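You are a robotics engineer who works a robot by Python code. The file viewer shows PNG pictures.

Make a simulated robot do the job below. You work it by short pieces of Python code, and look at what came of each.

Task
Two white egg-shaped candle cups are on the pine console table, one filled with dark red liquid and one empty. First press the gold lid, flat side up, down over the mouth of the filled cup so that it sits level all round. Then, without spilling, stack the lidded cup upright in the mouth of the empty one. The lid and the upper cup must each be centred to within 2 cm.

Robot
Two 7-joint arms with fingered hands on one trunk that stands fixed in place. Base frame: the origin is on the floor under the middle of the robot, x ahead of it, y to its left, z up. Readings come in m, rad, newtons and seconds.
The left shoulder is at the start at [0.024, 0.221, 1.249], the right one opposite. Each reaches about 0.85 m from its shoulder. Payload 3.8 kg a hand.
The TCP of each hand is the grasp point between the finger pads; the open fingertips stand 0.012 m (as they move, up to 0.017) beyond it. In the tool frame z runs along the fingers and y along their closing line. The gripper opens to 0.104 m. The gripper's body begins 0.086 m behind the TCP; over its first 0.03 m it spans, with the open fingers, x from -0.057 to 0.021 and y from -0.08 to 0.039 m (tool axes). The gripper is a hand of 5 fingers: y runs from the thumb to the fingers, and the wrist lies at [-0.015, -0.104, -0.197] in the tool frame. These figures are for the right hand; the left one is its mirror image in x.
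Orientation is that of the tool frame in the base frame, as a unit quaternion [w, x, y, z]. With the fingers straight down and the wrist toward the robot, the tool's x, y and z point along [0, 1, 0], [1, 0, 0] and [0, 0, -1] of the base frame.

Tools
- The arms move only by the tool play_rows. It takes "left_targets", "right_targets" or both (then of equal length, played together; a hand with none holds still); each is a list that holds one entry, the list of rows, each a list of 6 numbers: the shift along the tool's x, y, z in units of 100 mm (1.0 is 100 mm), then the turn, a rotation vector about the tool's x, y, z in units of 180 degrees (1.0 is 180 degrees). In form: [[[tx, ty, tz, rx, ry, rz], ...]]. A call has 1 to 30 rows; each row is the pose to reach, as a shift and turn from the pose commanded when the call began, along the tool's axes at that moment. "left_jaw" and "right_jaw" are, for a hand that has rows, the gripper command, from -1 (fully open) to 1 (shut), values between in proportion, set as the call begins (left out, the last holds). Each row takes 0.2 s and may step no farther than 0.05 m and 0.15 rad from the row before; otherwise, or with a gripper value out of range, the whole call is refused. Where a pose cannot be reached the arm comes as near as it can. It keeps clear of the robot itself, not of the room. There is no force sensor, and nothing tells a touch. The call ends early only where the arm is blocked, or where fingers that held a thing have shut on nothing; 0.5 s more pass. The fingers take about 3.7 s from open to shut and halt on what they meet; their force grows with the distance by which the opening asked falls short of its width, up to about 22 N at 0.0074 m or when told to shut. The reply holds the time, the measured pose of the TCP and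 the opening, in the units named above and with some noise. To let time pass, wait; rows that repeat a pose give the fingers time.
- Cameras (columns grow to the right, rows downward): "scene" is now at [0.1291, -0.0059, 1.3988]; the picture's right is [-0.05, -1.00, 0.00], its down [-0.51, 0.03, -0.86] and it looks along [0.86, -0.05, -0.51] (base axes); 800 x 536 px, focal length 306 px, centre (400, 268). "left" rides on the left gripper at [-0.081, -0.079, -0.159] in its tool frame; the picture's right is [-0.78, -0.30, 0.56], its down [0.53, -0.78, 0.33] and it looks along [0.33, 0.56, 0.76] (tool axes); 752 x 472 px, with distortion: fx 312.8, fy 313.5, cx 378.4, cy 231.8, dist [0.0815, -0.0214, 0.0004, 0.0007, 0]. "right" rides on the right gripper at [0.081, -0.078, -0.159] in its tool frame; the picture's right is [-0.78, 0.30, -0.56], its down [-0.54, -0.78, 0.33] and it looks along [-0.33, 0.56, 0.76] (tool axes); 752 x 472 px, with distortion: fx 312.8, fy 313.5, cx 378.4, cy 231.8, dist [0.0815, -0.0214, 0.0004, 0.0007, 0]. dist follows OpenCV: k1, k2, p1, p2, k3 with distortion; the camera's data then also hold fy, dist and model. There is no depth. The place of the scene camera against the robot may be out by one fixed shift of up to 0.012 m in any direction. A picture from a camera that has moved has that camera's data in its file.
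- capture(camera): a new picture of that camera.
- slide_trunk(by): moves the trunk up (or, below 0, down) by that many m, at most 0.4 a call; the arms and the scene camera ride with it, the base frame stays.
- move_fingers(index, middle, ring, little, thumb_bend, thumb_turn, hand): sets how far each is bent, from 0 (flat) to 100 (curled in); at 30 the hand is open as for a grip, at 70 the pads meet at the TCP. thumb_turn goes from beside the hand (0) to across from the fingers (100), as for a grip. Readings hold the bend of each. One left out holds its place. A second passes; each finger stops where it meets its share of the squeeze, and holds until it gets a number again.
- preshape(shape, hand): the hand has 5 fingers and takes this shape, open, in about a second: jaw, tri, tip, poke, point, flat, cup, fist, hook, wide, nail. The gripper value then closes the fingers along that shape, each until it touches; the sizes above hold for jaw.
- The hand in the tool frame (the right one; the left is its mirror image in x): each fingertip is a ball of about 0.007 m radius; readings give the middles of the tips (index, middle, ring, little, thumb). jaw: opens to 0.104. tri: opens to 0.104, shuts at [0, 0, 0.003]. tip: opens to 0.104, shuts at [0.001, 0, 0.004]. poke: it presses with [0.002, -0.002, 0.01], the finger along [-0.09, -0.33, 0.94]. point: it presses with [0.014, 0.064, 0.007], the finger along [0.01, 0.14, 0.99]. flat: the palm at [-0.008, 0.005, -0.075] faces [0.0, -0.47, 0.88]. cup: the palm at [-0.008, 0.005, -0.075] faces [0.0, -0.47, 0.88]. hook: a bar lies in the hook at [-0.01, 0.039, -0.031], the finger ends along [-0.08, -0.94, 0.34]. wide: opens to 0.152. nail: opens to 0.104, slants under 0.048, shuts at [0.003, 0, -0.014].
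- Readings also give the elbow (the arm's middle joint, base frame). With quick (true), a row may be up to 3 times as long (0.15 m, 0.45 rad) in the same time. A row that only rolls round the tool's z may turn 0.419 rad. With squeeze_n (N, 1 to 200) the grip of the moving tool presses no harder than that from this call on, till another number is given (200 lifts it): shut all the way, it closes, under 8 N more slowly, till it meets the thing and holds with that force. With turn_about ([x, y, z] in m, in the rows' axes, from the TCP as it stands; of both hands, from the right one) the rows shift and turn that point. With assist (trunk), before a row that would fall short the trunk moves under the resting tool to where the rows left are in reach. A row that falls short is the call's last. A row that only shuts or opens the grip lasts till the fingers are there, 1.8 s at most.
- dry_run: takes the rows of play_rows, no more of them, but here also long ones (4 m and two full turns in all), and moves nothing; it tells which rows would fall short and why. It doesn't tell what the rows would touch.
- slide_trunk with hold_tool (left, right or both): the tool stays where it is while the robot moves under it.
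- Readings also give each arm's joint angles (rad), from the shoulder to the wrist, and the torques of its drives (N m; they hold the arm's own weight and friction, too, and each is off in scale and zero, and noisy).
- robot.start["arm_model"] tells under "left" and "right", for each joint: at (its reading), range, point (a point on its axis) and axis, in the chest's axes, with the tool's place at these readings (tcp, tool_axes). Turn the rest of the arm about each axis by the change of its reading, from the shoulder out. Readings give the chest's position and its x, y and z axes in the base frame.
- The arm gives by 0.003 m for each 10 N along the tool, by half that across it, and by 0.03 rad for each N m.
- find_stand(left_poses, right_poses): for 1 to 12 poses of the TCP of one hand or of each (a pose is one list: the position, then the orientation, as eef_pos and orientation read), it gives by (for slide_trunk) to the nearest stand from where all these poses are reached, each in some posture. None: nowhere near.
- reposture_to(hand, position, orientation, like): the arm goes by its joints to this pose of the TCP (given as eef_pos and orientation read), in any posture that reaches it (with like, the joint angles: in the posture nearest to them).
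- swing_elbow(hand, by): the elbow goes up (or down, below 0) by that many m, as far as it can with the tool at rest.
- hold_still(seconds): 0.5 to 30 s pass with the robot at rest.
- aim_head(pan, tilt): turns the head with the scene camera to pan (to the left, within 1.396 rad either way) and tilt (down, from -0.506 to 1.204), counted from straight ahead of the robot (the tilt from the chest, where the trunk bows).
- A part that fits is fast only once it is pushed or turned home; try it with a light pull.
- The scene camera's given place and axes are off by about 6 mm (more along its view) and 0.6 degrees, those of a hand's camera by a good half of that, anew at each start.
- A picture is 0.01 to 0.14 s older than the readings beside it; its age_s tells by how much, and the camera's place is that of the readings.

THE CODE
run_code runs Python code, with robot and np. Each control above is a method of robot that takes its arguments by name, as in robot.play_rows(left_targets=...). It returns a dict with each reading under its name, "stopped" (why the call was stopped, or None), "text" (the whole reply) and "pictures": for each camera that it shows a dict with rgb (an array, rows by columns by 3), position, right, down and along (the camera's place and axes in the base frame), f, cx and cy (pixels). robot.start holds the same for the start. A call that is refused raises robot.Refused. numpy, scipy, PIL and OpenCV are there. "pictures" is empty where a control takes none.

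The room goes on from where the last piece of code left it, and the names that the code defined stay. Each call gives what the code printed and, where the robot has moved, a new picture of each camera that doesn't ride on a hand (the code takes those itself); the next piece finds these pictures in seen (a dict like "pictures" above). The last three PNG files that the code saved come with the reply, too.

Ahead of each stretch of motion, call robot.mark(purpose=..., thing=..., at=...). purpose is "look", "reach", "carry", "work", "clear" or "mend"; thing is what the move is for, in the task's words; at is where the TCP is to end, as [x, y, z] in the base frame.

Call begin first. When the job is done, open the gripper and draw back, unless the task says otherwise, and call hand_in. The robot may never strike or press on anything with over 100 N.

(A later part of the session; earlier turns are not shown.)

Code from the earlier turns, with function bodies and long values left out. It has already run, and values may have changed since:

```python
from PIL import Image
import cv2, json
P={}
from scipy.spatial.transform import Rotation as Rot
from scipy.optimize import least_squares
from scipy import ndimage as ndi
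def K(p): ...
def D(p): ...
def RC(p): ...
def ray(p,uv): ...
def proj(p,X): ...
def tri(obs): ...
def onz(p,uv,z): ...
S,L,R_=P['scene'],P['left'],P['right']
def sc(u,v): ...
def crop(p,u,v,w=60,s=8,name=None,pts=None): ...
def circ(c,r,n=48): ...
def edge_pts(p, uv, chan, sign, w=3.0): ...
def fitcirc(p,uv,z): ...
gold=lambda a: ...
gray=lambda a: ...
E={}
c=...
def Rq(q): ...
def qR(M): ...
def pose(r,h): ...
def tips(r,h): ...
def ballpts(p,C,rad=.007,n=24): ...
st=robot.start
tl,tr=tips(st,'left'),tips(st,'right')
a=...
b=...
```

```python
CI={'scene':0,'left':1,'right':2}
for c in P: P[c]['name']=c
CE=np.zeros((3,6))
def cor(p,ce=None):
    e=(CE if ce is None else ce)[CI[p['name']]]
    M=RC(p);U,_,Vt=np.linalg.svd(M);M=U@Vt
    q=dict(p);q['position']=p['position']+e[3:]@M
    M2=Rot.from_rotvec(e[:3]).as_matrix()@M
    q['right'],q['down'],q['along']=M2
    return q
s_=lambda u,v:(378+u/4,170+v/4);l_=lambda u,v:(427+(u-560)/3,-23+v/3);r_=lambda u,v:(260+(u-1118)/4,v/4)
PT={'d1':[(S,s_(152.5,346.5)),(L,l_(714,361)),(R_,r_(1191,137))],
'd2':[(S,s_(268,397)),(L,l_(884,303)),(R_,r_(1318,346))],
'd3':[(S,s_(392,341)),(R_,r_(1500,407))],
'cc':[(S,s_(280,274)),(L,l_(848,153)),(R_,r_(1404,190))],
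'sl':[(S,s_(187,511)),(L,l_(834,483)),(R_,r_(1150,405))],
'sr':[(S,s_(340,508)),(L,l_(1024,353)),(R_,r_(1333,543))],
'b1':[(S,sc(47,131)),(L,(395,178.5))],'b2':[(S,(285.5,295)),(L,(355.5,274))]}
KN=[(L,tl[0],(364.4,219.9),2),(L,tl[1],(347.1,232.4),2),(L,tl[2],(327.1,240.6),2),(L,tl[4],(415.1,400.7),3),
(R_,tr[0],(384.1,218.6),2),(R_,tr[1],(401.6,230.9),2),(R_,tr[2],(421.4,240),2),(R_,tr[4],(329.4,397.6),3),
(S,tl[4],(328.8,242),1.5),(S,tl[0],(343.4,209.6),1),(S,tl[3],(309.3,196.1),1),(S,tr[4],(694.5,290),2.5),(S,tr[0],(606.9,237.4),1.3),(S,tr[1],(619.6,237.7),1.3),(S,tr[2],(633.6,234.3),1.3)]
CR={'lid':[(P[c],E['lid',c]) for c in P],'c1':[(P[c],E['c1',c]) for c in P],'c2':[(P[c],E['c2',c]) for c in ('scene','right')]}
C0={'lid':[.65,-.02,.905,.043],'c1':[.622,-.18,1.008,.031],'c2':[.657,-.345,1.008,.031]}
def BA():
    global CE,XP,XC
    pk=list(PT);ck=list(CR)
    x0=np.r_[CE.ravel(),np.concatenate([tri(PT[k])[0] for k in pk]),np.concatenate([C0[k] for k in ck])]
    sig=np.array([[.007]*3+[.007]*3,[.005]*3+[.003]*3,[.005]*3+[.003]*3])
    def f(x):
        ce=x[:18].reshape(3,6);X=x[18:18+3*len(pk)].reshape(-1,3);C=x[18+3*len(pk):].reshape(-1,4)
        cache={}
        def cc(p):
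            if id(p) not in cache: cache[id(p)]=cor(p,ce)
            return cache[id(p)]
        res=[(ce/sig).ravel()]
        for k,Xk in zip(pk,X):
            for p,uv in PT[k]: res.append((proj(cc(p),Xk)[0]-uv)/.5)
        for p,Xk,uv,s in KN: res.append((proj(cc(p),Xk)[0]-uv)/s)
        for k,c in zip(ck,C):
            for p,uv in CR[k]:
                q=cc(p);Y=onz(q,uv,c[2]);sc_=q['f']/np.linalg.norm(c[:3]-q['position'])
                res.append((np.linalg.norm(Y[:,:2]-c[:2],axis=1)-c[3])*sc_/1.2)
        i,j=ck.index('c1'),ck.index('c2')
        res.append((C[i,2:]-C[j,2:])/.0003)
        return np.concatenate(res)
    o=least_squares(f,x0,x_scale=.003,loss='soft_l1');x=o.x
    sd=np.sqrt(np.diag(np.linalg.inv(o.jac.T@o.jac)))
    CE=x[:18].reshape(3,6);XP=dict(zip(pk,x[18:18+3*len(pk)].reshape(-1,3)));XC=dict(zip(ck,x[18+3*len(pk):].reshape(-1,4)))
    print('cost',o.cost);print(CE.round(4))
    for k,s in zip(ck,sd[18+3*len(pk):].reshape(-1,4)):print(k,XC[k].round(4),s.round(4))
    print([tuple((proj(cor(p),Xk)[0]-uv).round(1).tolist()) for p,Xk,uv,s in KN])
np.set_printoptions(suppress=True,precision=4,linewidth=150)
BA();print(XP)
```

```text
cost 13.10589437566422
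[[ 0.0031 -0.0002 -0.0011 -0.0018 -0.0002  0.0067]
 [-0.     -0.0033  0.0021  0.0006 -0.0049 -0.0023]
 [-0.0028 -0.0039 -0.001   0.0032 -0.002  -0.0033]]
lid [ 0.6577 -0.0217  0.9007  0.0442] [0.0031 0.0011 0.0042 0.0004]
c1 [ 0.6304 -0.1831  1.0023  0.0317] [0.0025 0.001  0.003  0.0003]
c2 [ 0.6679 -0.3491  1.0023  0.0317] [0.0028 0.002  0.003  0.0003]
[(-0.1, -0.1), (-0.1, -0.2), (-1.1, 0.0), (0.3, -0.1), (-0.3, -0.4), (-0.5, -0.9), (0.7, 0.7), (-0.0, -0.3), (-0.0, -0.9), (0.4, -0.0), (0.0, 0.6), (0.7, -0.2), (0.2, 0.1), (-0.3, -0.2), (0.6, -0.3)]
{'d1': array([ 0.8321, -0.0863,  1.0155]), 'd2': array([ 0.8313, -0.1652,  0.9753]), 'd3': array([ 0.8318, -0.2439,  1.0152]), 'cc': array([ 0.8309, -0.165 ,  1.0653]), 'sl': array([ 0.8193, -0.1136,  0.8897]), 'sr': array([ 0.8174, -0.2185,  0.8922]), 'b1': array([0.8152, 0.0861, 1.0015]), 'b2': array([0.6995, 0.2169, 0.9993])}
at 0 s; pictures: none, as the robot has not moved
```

```python
Sc,Lc,Rc=cor(S),cor(L),cor(R_)
# lid lower edge
def zcyl(p,uv,c,r):
    d=ray(p,uv);o=p['position'];out=[]
    for k in d:
        a=k[:2]@k[:2];b=2*k[:2]@(o[:2]-c[:2]);cc=(o[:2]-c[:2])@(o[:2]-c[:2])-r*r
        t=(-b-np.sqrt(b*b-4*a*cc))/(2*a);out.append(o[2]+t*k[2])
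    return np.array(out)
print(zcyl(Sc,[(355+278/7,300+396/7),(355+230/7,300+391/7)],XC['lid'],XC['lid'][3]))
print(zcyl(Rc,[(121+(1380-1120)/7,73+474/7),(121+(1300-1120)/7,73+444/7),(121+(1230-1120)/7,73+394/7)],XC['lid'],XC['lid'][3]))
# silhouettes
def sil(p,seed,box):
    a=p['rgb'].astype(float);m=((a[...,0]-a[...,2])<0.28*a[...,0])|(a[...,1]<70)
    mm=np.zeros_like(m);u0,v0,u1,v1=box;mm[v0:v1,u0:u1]=m[v0:v1,u0:u1]
    return mm
def profile(p,c,zs):
    a=p['rgb'].astype(float);ch=a[...,2]
    out=[]
    for z in zs:
        best=0
        for r in np.arange(.036 if z>.93 else .02,.07,.0005):
            X=circ([c[0],c[1],z],r,90);uv=proj(p,X)
            Y=onz(p,uv,c[2]);ok=np.linalg.norm(Y[:,:2]-c[:2],axis=1)>.035
            v=ndi.map_coordinates(ch,[uv[:,1]-.5,uv[:,0]-.5],order=1)
            if (v[ok]<thr).sum()>2:break
            best=r
        out.append(best)
    return np.array(out)
zs=np.arange(.88,1.005,.005);print(zs)
thr=95;print(profile(Sc,XC['c1'],zs));print(profile(Sc,XC['c2'],zs))
thr=140;print(profile(Rc,XC['c1'],zs))
thr=100;print(profile(Lc,XC['c1'],zs))
print(onz(Sc,np.array([(424,746),(1483,702),(530,570),(1272,548),(950,724)])/2,.885))
print('ball r',onz(Sc,[(576,268),(681,284)],1.0))
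print('clock top',tri([(Sc,(452,170)),(Sc,(452,170))]) if 0 else '')
```

```text
[0.8863 0.886 ]
[0.8861 0.8861 0.8879]
[0.88  0.885 0.89  0.895 0.9   0.905 0.91  0.915 0.92  0.925 0.93  0.935 0.94  0.945 0.95  0.955 0.96  0.965 0.97  0.975 0.98  0.985 0.99  0.995
 1.   ]
[0.025  0.03   0.0345 0.037  0.0395 0.0425 0.045  0.047  0.0485 0.048  0.048  0.0475 0.048  0.048  0.049  0.0495 0.05   0.0495 0.0485 0.0475 0.0455
 0.0435 0.0415 0.0395 0.037 ]
[0.     0.0255 0.03   0.033  0.036  0.0395 0.0425 0.0455 0.0485 0.048  0.0475 0.0475 0.0475 0.048  0.049  0.05   0.051  0.0505 0.05   0.048  0.046
 0.0435 0.0415 0.0395 0.0375]
[0.0355 0.038  0.0405 0.043  0.0455 0.0475 0.0495 0.0505 0.052  0.0525 0.0525 0.052  0.052  0.0515 0.0515 0.0505 0.0495 0.048  0.0465 0.0455 0.044
 0.0425 0.0405 0.0385 0.036 ]
[0.038  0.04   0.0415 0.0435 0.0455 0.047  0.0485 0.049  0.05   0.051  0.051  0.0515 0.0515 0.0515 0.0515 0.0515 0.051  0.05   0.049  0.0475 0.046
 0.044  0.0415 0.0395 0.037 ]
[[ 0.5903  0.3595  0.885 ]
 [ 0.5893 -0.8012  0.885 ]
 [ 0.9177  0.3559  0.885 ]
 [ 0.9195 -0.8007  0.885 ]
 [ 0.59   -0.1927  0.885 ]]
ball r [[ 0.7788 -0.4894  1.    ]
 [ 0.6944 -0.6947  1.    ]]
clock top
at 0 s; pictures: none, as the robot has not moved
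```

```python
from scipy.spatial import ConvexHull
from scipy.interpolate import interp1d
HZ=np.array([-.117,-.105,-.093,-.081,-.069,-.057,-.045,-.033,-.021,-.009,0])
PR=np.array([.026,.035,.043,.049,.051,.051,.0495,.047,.043,.0385,.035])
def hull(p,c,pr=None,n=70):
    pr=PR if pr is None else pr
    uv=np.vstack([proj(p,circ([c[0],c[1],c[2]+h],r,72)) for h,r in zip(HZ,pr)])
    h=uv[ConvexHull(uv).vertices];h=np.vstack([h,h[:1]]);s=np.r_[0,np.cumsum(np.linalg.norm(np.diff(h,axis=0),axis=1))]
    return interp1d(s,h,axis=0)(np.linspace(0,s[-1],n,endpoint=False))
def hulldist(p,c,pts,pr=None):
    pr=PR if pr is None else pr
    uv=np.vstack([proj(p,circ([c[0],c[1],c[2]+h],r,72)) for h,r in zip(HZ,pr)])
    eq=ConvexHull(uv).equations
    return (pts@eq[:,:2].T+eq[:,2]).max(1)
blue=lambda a:a[...,2]*.5+a[...,1]*.5
SO=[(p,k,edge_pts(p,hull(p,XC[k]),blue,-1,2.5)) for p,k in [(Sc,'c1'),(Sc,'c2'),(Rc,'c1'),(Rc,'c2'),(Lc,'c1')]]
def f(pr): return np.r_[np.concatenate([hulldist(p,XC[k],e,pr) for p,k,e in SO])/.3,np.diff(pr,3)/.002]
PR=least_squares(f,PR,loss='soft_l1',x_scale=.001).x;print(HZ,PR,sep='\n')
a=np.hstack([crop(S,470,325,40,7,pts=hull(Sc,XC['c1'])),crop(S,537,315,40,7,pts=hull(Sc,XC['c2'])),crop(R_,260,172,56,5,pts=hull(Rc,XC['c1']))])
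Image.fromarray(a).save('a.png')
# clock extents on its face plane
def onx(p,uv,x):
    d=ray(p,uv);t=(x-p['position'][0])/d[:,0];return p['position']+d*t[:,None]
print(onx(Sc,[(452,171),(382,235),(515,230),(445,294)],.825))
```

```text
[-0.117 -0.105 -0.093 -0.081 -0.069 -0.057 -0.045 -0.033 -0.021 -0.009  0.   ]
[0.0306 0.04   0.0474 0.0522 0.0543 0.0534 0.0515 0.049  0.0447 0.0396 0.0358]
[[ 0.825  -0.1592  1.2345]
 [ 0.825   0.0011  1.0822]
 [ 0.825  -0.3315  1.0881]
 [ 0.825  -0.1694  0.8982]]
at 0 s; pictures: a.png
```

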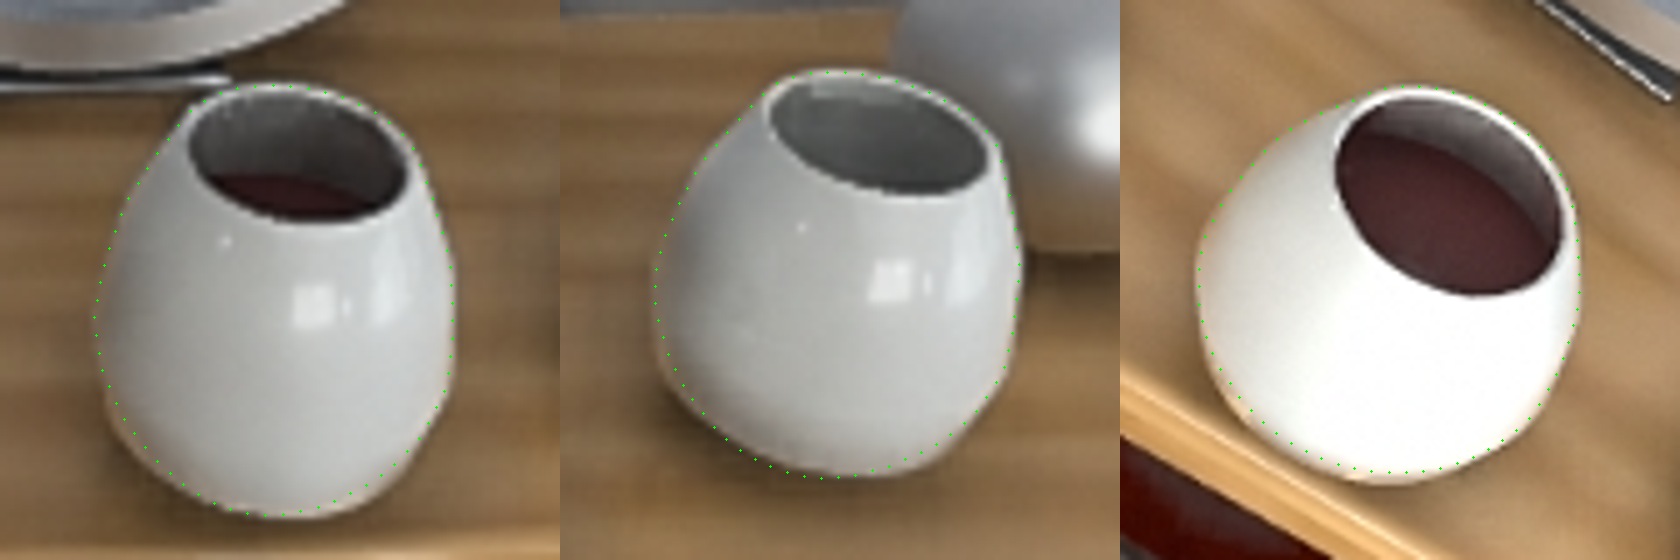

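```python
from scipy.spatial.transform import Slerp
DOWN=np.array([[0,1,0],[1,0,0],[0,0,-1.]])
def Rz(d): return Rot.from_euler('z',d,degrees=True).as_matrix()
CMD={'right':(np.array(st['right_eef_pos']),DOWN.copy())}
def bez(ctrl,t):
    c=np.array(ctrl,float)
    while len(c)>1:c=c[:-1]*(1-t)+c[1:]*t
    return c[0]
def path(ctrl,M1,n=None,step=.035,rstep=.11,start=None,rwin=(0,1)):
    p0,M0=start or CMD['right'];ctrl=[p0]+list(ctrl)
    ts=np.linspace(0,1,200);X=np.array([bez(ctrl,t) for t in ts]);s=np.r_[0,np.cumsum(np.linalg.norm(np.diff(X,axis=0),axis=1))]+ts*1e-9
    sl=Slerp([0,1],Rot.from_matrix([M0,M1]));ang=Rot.from_matrix(M0.T@M1).magnitude()
    if n is None:n=int(np.ceil(1.3*max(s[-1]/step,ang/rstep/(rwin[1]-rwin[0]),1)))
    u=np.arange(1,n+1)/n;u=.5*u+.5*(1-np.cos(np.pi*u))/2
    return [(bez(ctrl,np.interp(k*s[-1],s,ts)),sl(float(np.clip((k-rwin[0])/(rwin[1]-rwin[0]),0,1))).as_matrix()) for k in u]
def rows(ps):
    p0,M0=CMD['right']
    return [[[*(M0.T@(p-p0)*10).tolist(),*(Rot.from_matrix(M0.T@M).as_rotvec()/np.pi).tolist()] for p,M in ps]]
LOG=[]
def show(r):
    p,M=pose(r,'right');pc,Mc=CMD['right']
    print('t',r['time'],'stopped',r['stopped'],'pos',p,'err mm',((p-pc)*1e3).round(1),'rot',Rot.from_matrix(M@Mc.T).as_rotvec().round(4),'open',r['right_opening'],'\n bend',r['right_bend'],'q',r['right_joint angles'],'\n tq',r['right_joint torques'],'elbow',r['right_elbow'],'chest',r['chest position'])
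def go(ps,**kw):
    global last
    r=robot.play_rows(right_targets=rows(ps),**kw);CMD['right']=ps[-1];last=r;LOG.append((ps[-1],r));show(r)
    if r['stopped']:print(r['text'])
    return r
def cap(c):
    r=robot.capture(camera=c);p=r['pictures'][c];p['name']=c;p['r']=r;return p
Mg=Rz(15)@DOWN
pg=XC['lid'][:3]+Mg@np.array([.0055,0,0])
pre=pg+[0,0,.06]
ps=path([pre+[-.02,-.02,.10],pre],Mg)
print(len(ps),np.array([p for p,M in ps]))
print(robot.dry_run(right_targets=rows(ps+[(pg,Mg),(np.array([.63,-.178,1.03]),Mg)]))['text'])
```

```text
18 [[ 0.4207 -0.2803  1.2297]
 [ 0.4313 -0.2682  1.2212]
 [ 0.4439 -0.254   1.211 ]
 [ 0.4582 -0.2378  1.1993]
 [ 0.4741 -0.2199  1.186 ]
 [ 0.4911 -0.2007  1.1713]
 [ 0.5091 -0.1804  1.1554]
 [ 0.5276 -0.1596  1.1384]
 [ 0.5461 -0.1387  1.1206]
 [ 0.5645 -0.1181  1.1021]
 [ 0.5821 -0.0983  1.0831]
 [ 0.5987 -0.0798  1.064 ]
 [ 0.6137 -0.063   1.0448]
 [ 0.627  -0.0483  1.026 ]
 [ 0.638  -0.0361  1.0077]
 [ 0.6466 -0.0266  0.9903]
 [ 0.6527 -0.0201  0.9745]
 [ 0.6563 -0.0164  0.9607]]
every row is in reach
right fingertips at the last pose, as now bent (base frame): [[0.683, -0.157, 1.028], [0.689, -0.174, 1.027], [0.693, -0.19, 1.031], [0.695, -0.205, 1.05], [0.572, -0.194, 1.029]]
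at 0 s; pictures: scene
```

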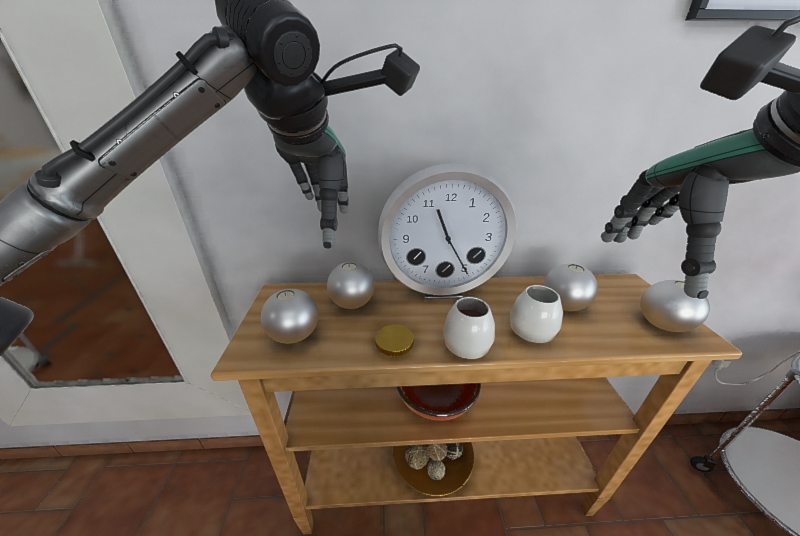

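```python
robot.mark(purpose='reach',thing='gold lid',at=pg.tolist())
ps=path([pre+[-.02,-.025,.075],pre],Mg)
r=go(ps)
S1,L1,R1=cap('scene'),cap('left'),cap('right')
def full(p,name,pts=None,s=2):
    a=np.array(Image.fromarray(p['rgb']).resize((p['rgb'].shape[1]*s,p['rgb'].shape[0]*s),Image.BICUBIC))
    if pts is not None:
        for q in pts:
            if abs(q).max()<3000:cv2.circle(a,(int(q[0]*s),int(q[1]*s)),1,(0,255,0),-1)
    Image.fromarray(a).save(name)
def cpts(p,ks): return np.vstack([proj(cor(p),circ(XC[k][:3],XC[k][3])) for k in ks])
full(R1,'r.png',np.vstack([cpts(R1,['lid']),ballpts(cor(R1),tips(R1['r'],'right'),.006)]))
full(L1,'l.png',np.vstack([cpts(L1,['lid']),ballpts(cor(L1),tips(L1['r'],'right'),.006)]))
```

```text
t 4.2 stopped None pos [ 0.6532 -0.0159  0.9617] err mm [-3.1  0.5  1. ] rot [ 0.      0.     -0.0024] open 0.1035 
 bend [30.0, 30.0, 30.0, 30.0, 30.0, 97.0] q [1.161, 0.199, -1.03, 1.073, 0.67, -1.122, 0.497] 
 tq [17.44, -0.52, 5.29, 5.03, -0.47, 0.89, 0.06] elbow [0.2931, -0.2543, 1.1335] chest [-0.0152, -0.0003, 1.2497]
Traceback (most recent call last):
  File "code10", line 13, in <module>
    full(R1,'r.png',np.vstack([cpts(R1,['lid']),ballpts(cor(R1),tips(R1['r'],'right'),.006)]))
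                                                                ~~~~^^^^^^^^^^^^^^^^^
  File "code5", line 7, in tips
    p,M=pose(r,h);return p+np.array(r[h+'_fingertips'])@M.T
        ~~~~^^^^^
  File "code5", line 5, in pose
    def pose(r,h): return np.array(r[h+'_eef_pos']),Rq(r[h+'_orientation'])
                                   ~^^^^^^^^^^^^^^
KeyError: 'right_eef_pos'
at 4 s; pictures: scene
```

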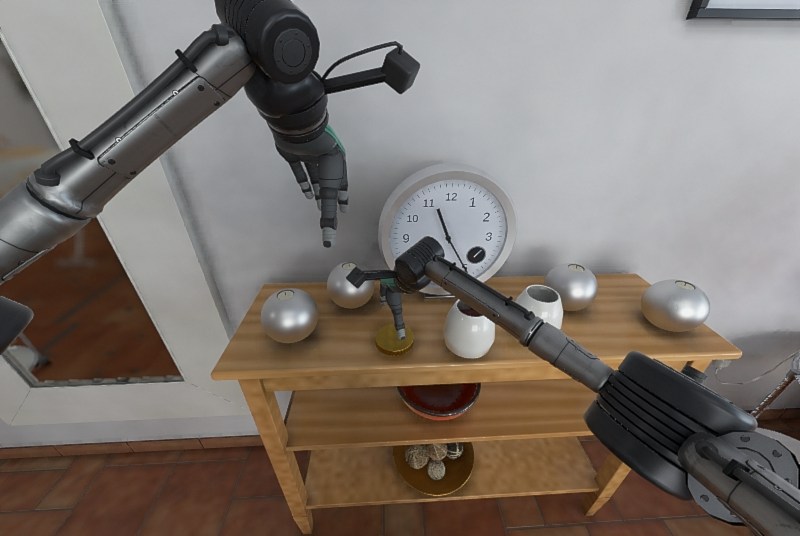

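```python
print(R1['r'].keys(),R1['r']['text'],last['pictures'].keys())
for p in (S1,L1,R1):p['r']=last
def cap(c):
    p=robot.capture(camera=c)['pictures'][c];p['name']=c;p['r']=last;return p
for i in range(4):
    p=cap('right');print(p['position'],p['along'])
p0,M0=pose(st,'right');print(M0.T@(R_['position']-p0),RC(R_)@M0)
p0,M0=pose(last,'right');print(M0.T@(R1['position']-p0),RC(R1)@M0)
print(last['left_eef_pos'],L1['position'],S1['position'])
full(R1,'r.png',np.vstack([cpts(R1,['lid']),ballpts(cor(R1),tips(last,'right'),.006),proj(cor(R1),list(XP.values()))]))
full(L1,'l.png',np.vstack([cpts(L1,['lid']),ballpts(cor(L1),tips(last,'right'),.006)]))
```

```text
dict_keys(['stopped', 'text', 'taken', 'pictures']) taken dict_keys([])
[0.5565 0.0404 1.1194] [ 0.6241 -0.1773 -0.7609]
[0.5565 0.0404 1.1194] [ 0.6241 -0.1773 -0.7609]
[0.5565 0.0404 1.1194] [ 0.6241 -0.1773 -0.7609]
[0.5565 0.0404 1.1194] [ 0.6241 -0.1773 -0.7609]
[ 0.0803 -0.0786 -0.159 ] [[-0.7766  0.2976 -0.5554]
 [-0.5354 -0.7762  0.3328]
 [-0.3321  0.5558  0.7622]]
[ 0.0792 -0.079  -0.1577] [[-0.7766  0.2967 -0.5558]
 [-0.5358 -0.7752  0.3349]
 [-0.3315  0.5577  0.7609]]
[0.5322, 0.0627, 1.237] [ 0.4532 -0.0178  1.3942] [ 0.1293 -0.0059  1.3979]
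at 4 s; pictures: r.png, l.png
```

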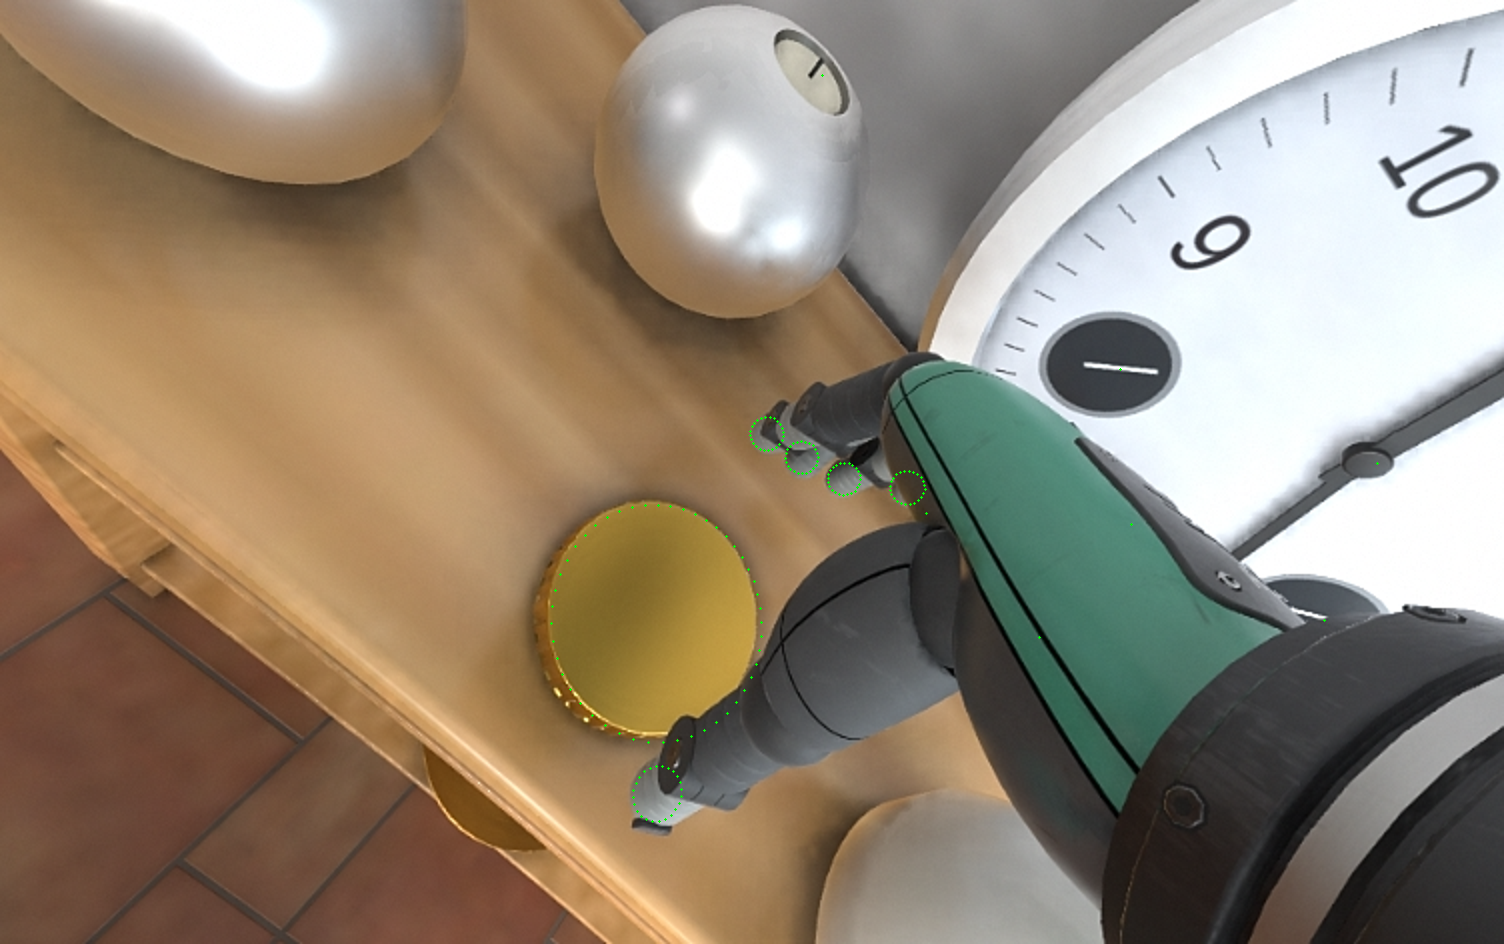

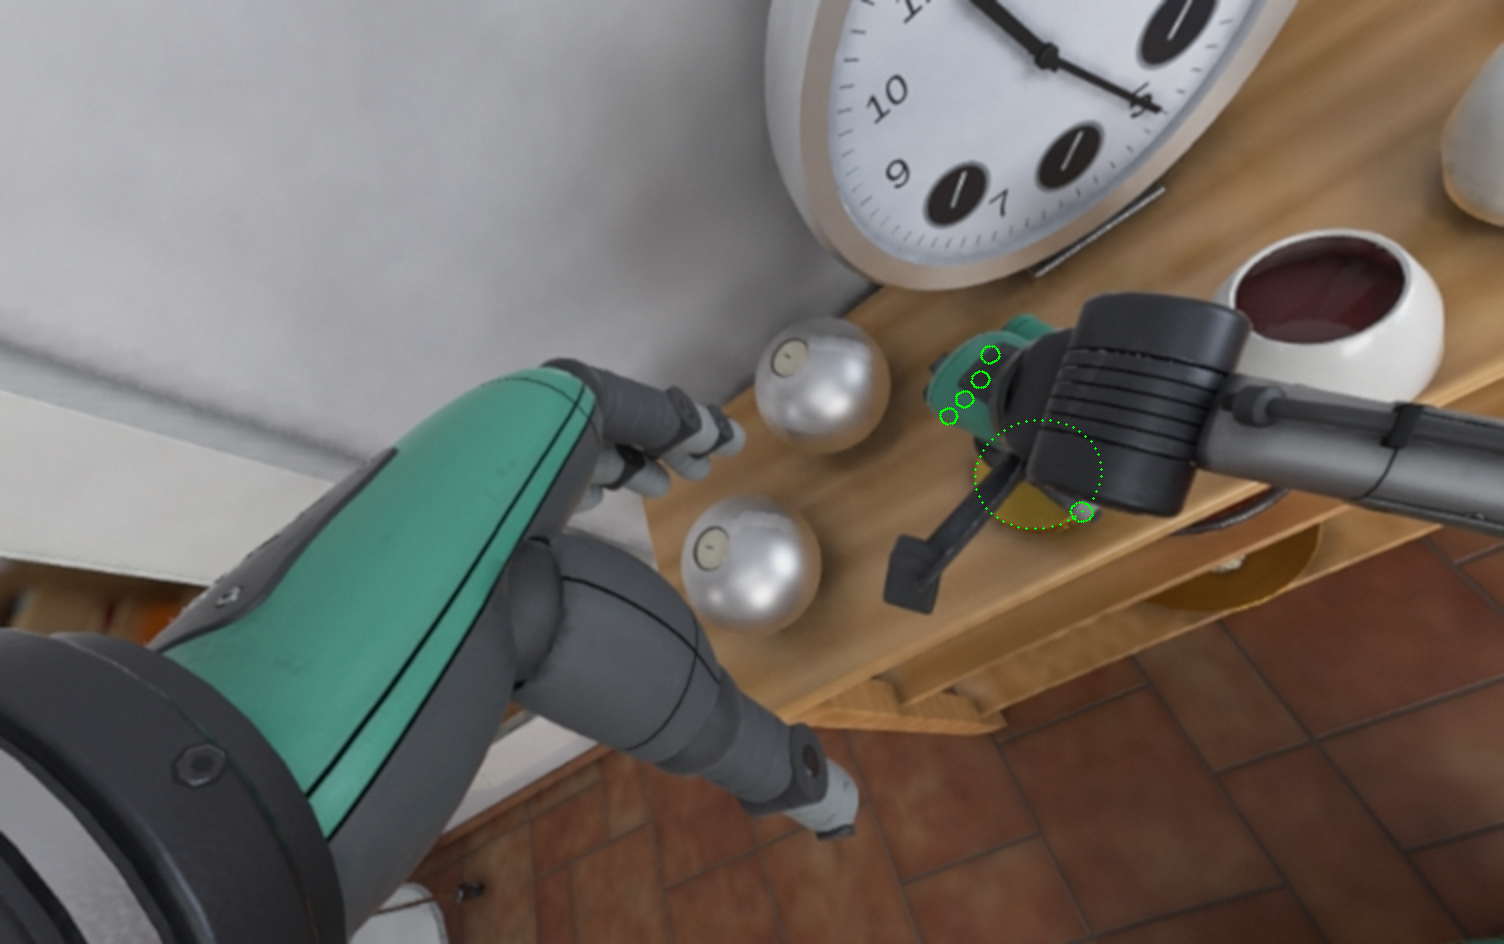

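```python
a=np.hstack([crop(R1,325,310,70,6),crop(R1,555,182,42,10)])
b=np.hstack([crop(R1,405,37,42,10),crop(R1,683,230,42,10)])
Image.fromarray(np.vstack([a,b])).save('a.png')
```

```text
at 4 s; pictures: a.png
```

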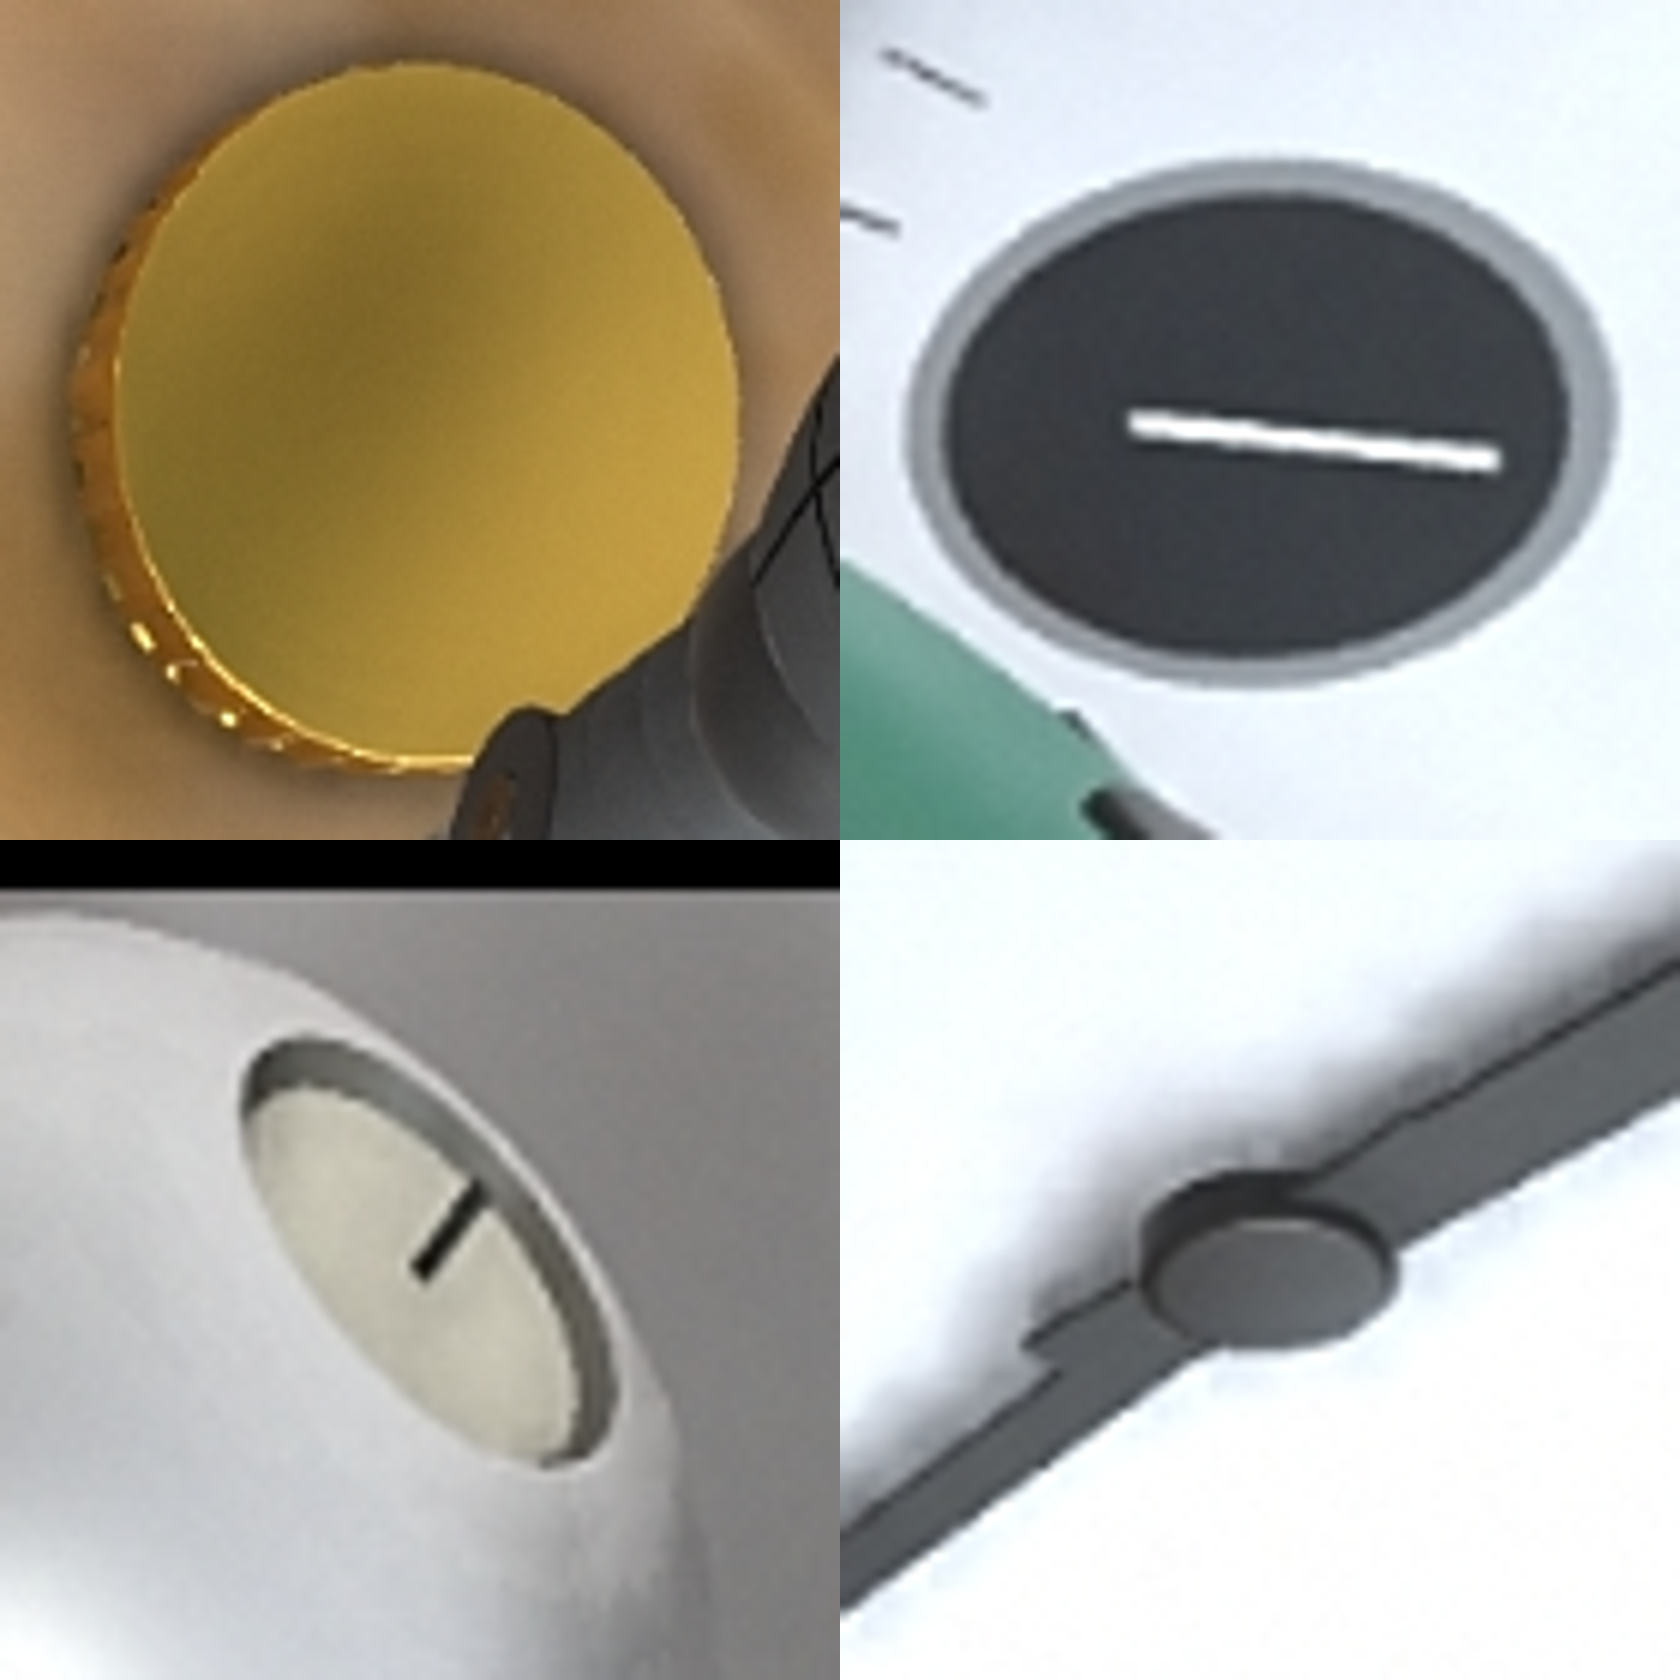

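```python
uv=np.array([(420,62),(520,78),(600,122),(680,215),(725,310),(740,410),(730,520),(700,598),(430,762),(330,745),(250,700),(180,625),(135,530),(116,410),(128,305),(165,220),(250,115),(330,75)])/6+[255,240]
q,e=fitcirc(cor(R1),uv,.9007);print(q,e)
uv=edge_pts(R1,proj(cor(R1),circ([q[0],q[1],.9007],q[2])),gold,-1,1.5)
uv=uv[~((uv[:,0]>330)&(uv[:,1]>338))];print(fitcirc(cor(R1),uv,.9007))
CR['lid'].append((R1,uv))
PT['d1'].append((R1,(513+(1260-840)/10,140+43.4)))
PT['cc'].append((R1,(641+(1271-840)/10,188+(1268-840)/10)))
PT['b1'].append((R1,(363+42.8,-5+(1252-840)/10)))
BA()
print(zcyl(cor(R1),np.array([(72,400),(100,570),(160,680),(90,310)])/6+[255,240],XC['lid'],XC['lid'][3]))
CT=np.array([0.0805,-0.0783,-0.159]);RT=RC(R_)@DOWN
def tcp_from(p):
    M=RC(p).T@RT;return p['position']-M@CT,M
print(tcp_from(R1)[0],tcp_from(R_)[0],CMD['right'][0],Rot.from_matrix(tcp_from(R1)[1]@Mg.T).as_rotvec())
```

```text
[ 0.6582 -0.0189  0.0438] 0.00018435927923469986
(array([ 0.6577, -0.0189,  0.0437]), np.float64(0.00010442610045035411))
cost 16.851537602617636
[[ 0.0073  0.0029 -0.0014 -0.0007 -0.0016  0.0053]
 [ 0.0017 -0.0004  0.0027  0.0012 -0.0052 -0.0019]
 [-0.0018 -0.0025 -0.0006  0.0038 -0.002  -0.0024]]
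lid [ 0.6602 -0.0205  0.8957  0.0445] [0.0012 0.0007 0.0016 0.0002]
c1 [ 0.6325 -0.1833  0.9987  0.0319] [0.0012 0.0008 0.0013 0.0002]
c2 [ 0.6702 -0.3503  0.9987  0.0318] [0.0017 0.0012 0.0013 0.0003]
[(0.0, -0.2), (0.1, -0.3), (-0.9, -0.1), (0.2, 0.3), (-0.7, -0.7), (-0.8, -1.2), (0.6, 0.5), (-1.1, 0.3), (0.3, -0.9), (0.8, -0.2), (0.5, 0.5), (-0.1, -0.1), (0.1, -0.0), (-0.4, -0.3), (0.5, -0.5)]
[0.8796 0.8806 0.8769 0.8789]
[ 0.6532 -0.0171  0.9605] [ 0.4117 -0.2903  1.2365] [ 0.6563 -0.0164  0.9607] [ 0.001  -0.0022 -0.0018]
at 4 s; pictures: none, as the robot has not moved
```

```python
pg=XC['lid'][:3]+Mg@np.array([.0055,0,0]);pg[2]=.896
off=np.array([.003,0.0002,-.0003])
robot.mark(purpose='reach',thing='gold lid',at=pg.tolist())
r=go(path([pg+off+[0,0,.03],pg+off],Mg,n=6))
R2=cap('right');S2=cap('scene');print(pg,tcp_from(R2)[0])
full(R2,'r.png',np.vstack([cpts(R2,['lid']),proj(cor(R2),list(XP.values()))]))
crop(S2,395,335,45,10,'s.png');
```

```text
t 5.9 stopped None pos [ 0.6603 -0.0165  0.8961] err mm [-1.5 -1.5  0.4] rot [ 0.      0.     -0.0024] open 0.1035 
 bend [30.0, 30.0, 30.0, 30.0, 30.0, 97.0] q [1.1, 0.133, -1.049, 0.908, 0.628, -0.967, 0.466] 
 tq [17.38, -0.99, 4.37, 4.91, -0.39, 0.78, 0.08] elbow [0.2883, -0.2364, 1.1139] chest [-0.0151, -0.0002, 1.2497]
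[ 0.6588 -0.0152  0.896 ] [ 0.6602 -0.015   0.895 ]
at 6 s; pictures: scene, r.png, s.png
```

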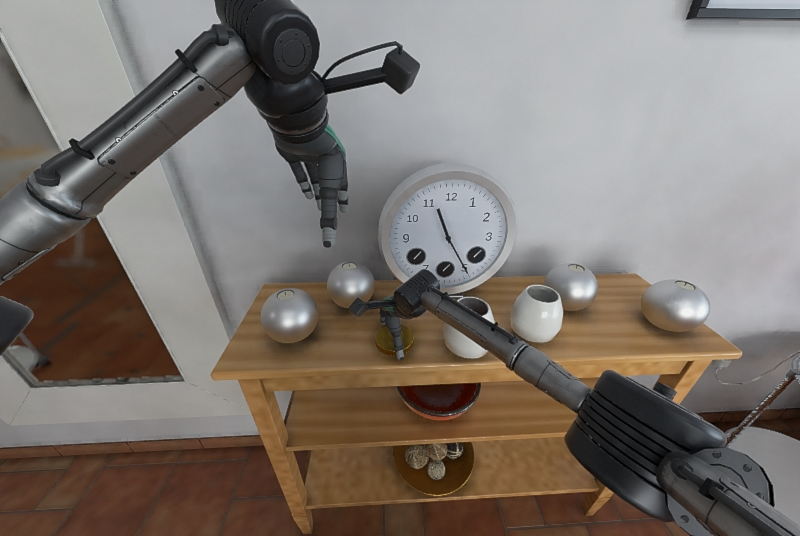

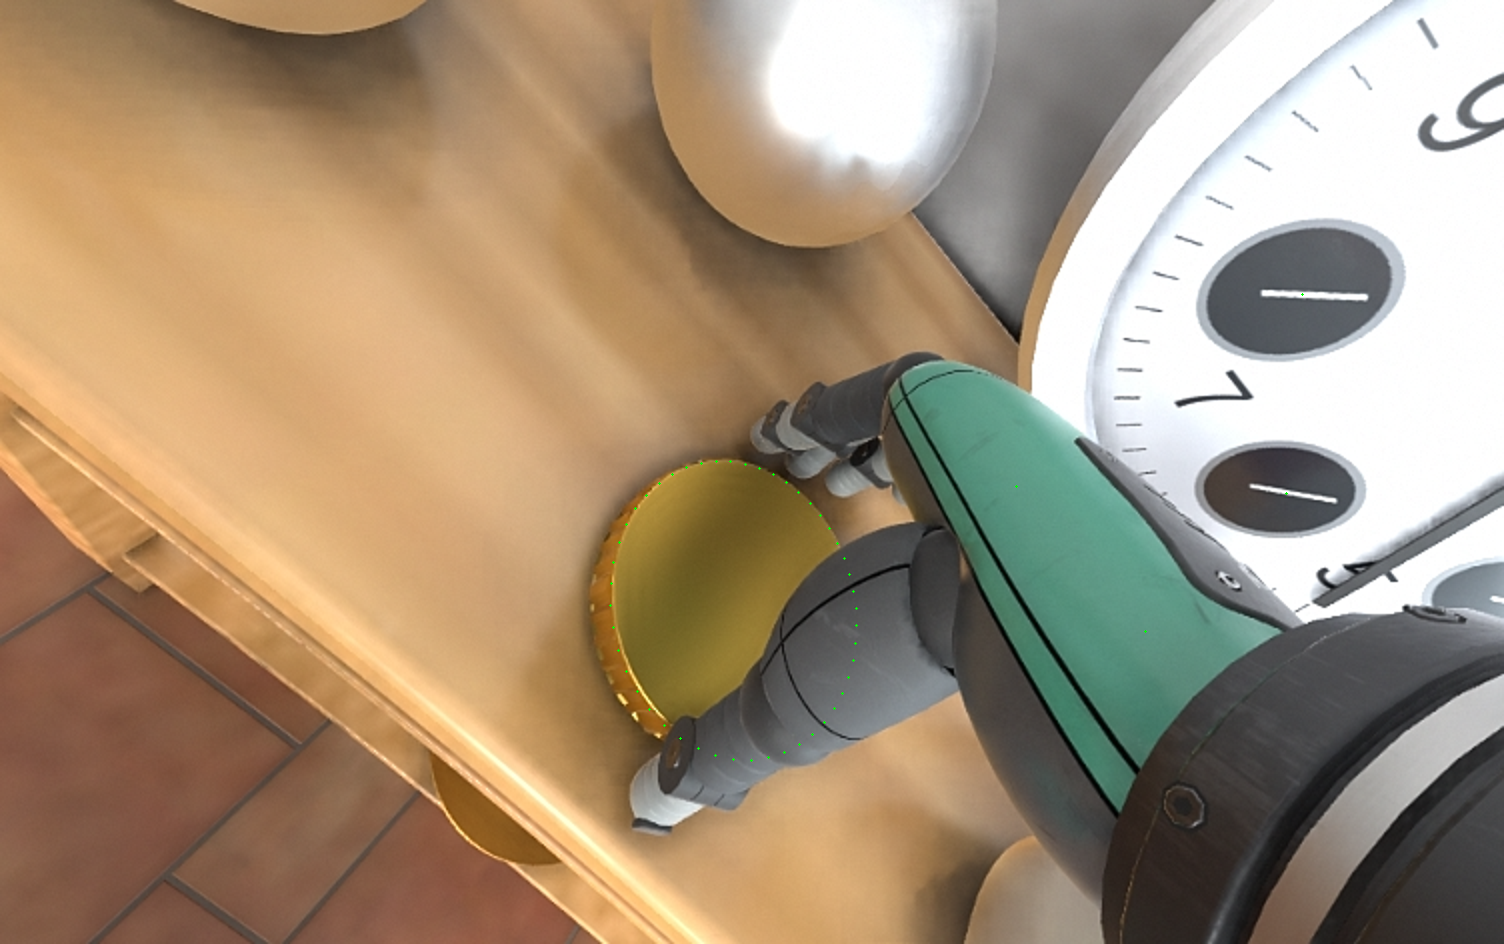

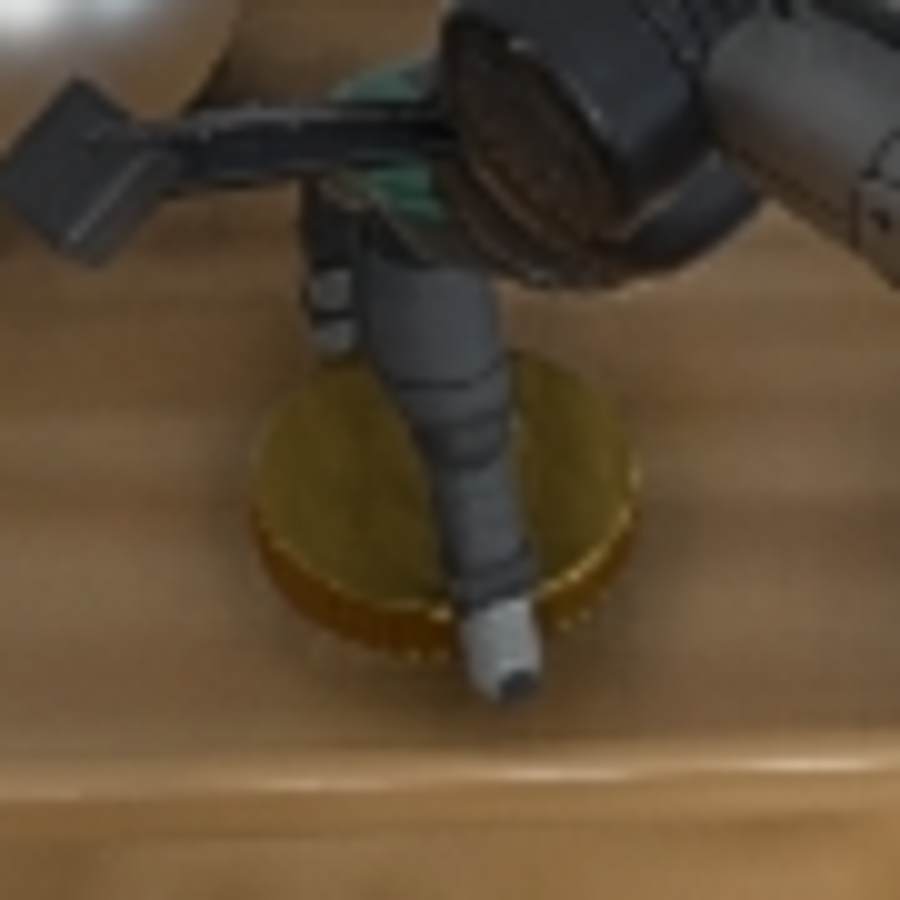

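```python
uv=edge_pts(R2,cpts(R2,['lid']),gold,-1,2)
keep=lambda uv:uv[(uv[:,0]-335)*(540-715)/2-(uv[:,1]-357)*(832-670)/2>0]
CR['lid'].append((R2,keep(uv)));print(len(keep(uv)))
PT['d1'].append((R2,(1300/2,292/2)));PT['d2'].append((R2,(1280/2,491/2)))
BA()
r=go([CMD['right']],right_jaw=-.35)
print(r['text'])
R3=cap('right')
crop(R3,370,310,110,5,'r.png',pts=cpts(R3,['lid']));
```

```text
26
cost 21.567186818947295
[[ 0.0065  0.0039 -0.0009 -0.0002 -0.0013  0.0054]
 [ 0.0018  0.0002  0.0046  0.0013 -0.0052 -0.0019]
 [-0.0038 -0.0037 -0.      0.0036 -0.0014 -0.002 ]]
lid [ 0.6607 -0.0205  0.8957  0.0445] [0.0012 0.0007 0.0015 0.0002]
c1 [ 0.6333 -0.1835  0.9983  0.032 ] [0.0012 0.0008 0.0012 0.0002]
c2 [ 0.6713 -0.3507  0.9983  0.0319] [0.0016 0.0012 0.0013 0.0003]
[(0.1, -0.3), (0.1, -0.4), (-0.9, -0.2), (-0.1, 0.4), (-0.8, -0.9), (-0.9, -1.3), (0.4, 0.4), (-1.5, 0.4), (0.2, -0.9), (0.8, -0.2), (0.5, 0.5), (-0.0, -0.0), (0.2, 0.0), (-0.3, -0.3), (0.6, -0.5)]
t 7.2 stopped None pos [ 0.6597 -0.0156  0.8964] err mm [-2.1 -0.6  0.7] rot [ 0.      0.     -0.0024] open 0.0846 
 bend [38.0, 37.0, 40.0, 41.0, 37.0, 98.0] q [1.098, 0.134, -1.049, 0.913, 0.627, -0.969, 0.468] 
 tq [17.9, -1.51, 4.48, 4.88, -0.37, 0.91, 0.07] elbow [0.287, -0.2343, 1.1159] chest [-0.0151, -0.0002, 1.2497]
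time: 7.2
left_eef_pos: [0.5323, 0.0629, 1.2368]
left_orientation: [-0.001, 0.707, 0.707, 0.0]
left_opening: 0.1035
left_shape: jaw
left_bend: [30.0, 30.0, 30.0, 30.0, 30.0, 97.0]
left_fingertips: [[-0.006, 0.0581, 0.0038], [0.0113, 0.0589, 0.0048], [0.0281, 0.0603, 0.0002], [0.043, 0.0563, -0.0178], [-0.0001, -0.0591, 0.0014]]
left_joint angles: [1.581, 0.436, -0.972, 1.644, 0.958, -1.831, 0.934]
left_joint torques: [20.97, 2.07, 7.01, 4.22, -0.57, 0.28, 0.14]
left_elbow: [0.299, 0.3214, 1.2521]
right_eef_pos: [0.6597, -0.0156, 0.8964]
right_orientation: [0.0, 0.61, 0.793, 0.0]
right_opening: 0.0846
right_shape: jaw
right_bend: [38.0, 37.0, 40.0, 41.0, 37.0, 98.0]
right_fingertips: [[0.0068, 0.0484, 0.0035], [-0.0114, 0.0505, 0.0036], [-0.0282, 0.0465, -0.0001], [-0.0422, 0.0461, -0.0138], [0.0, -0.0481, 0.0028]]
right_joint angles: [1.098, 0.134, -1.049, 0.913, 0.627, -0.969, 0.468]
right_joint torques: [17.9, -1.51, 4.48, 4.88, -0.37, 0.91, 0.07]
right_elbow: [0.287, -0.2343, 1.1159]
right joints allow a turn about the tool's z of: [0.873, -0.698]
trunk travel left (down, up): [-0.322, 0.135]
chest position: [-0.0151, -0.0002, 1.2497]
chest axes: [[0.9987, 0.0, -0.0501], [0.0, 1.0, 0.0], [0.0501, 0.0, 0.9987]]
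head pan, tilt: [-0.054, 0.482]
at 7 s; pictures: scene, r.png
```

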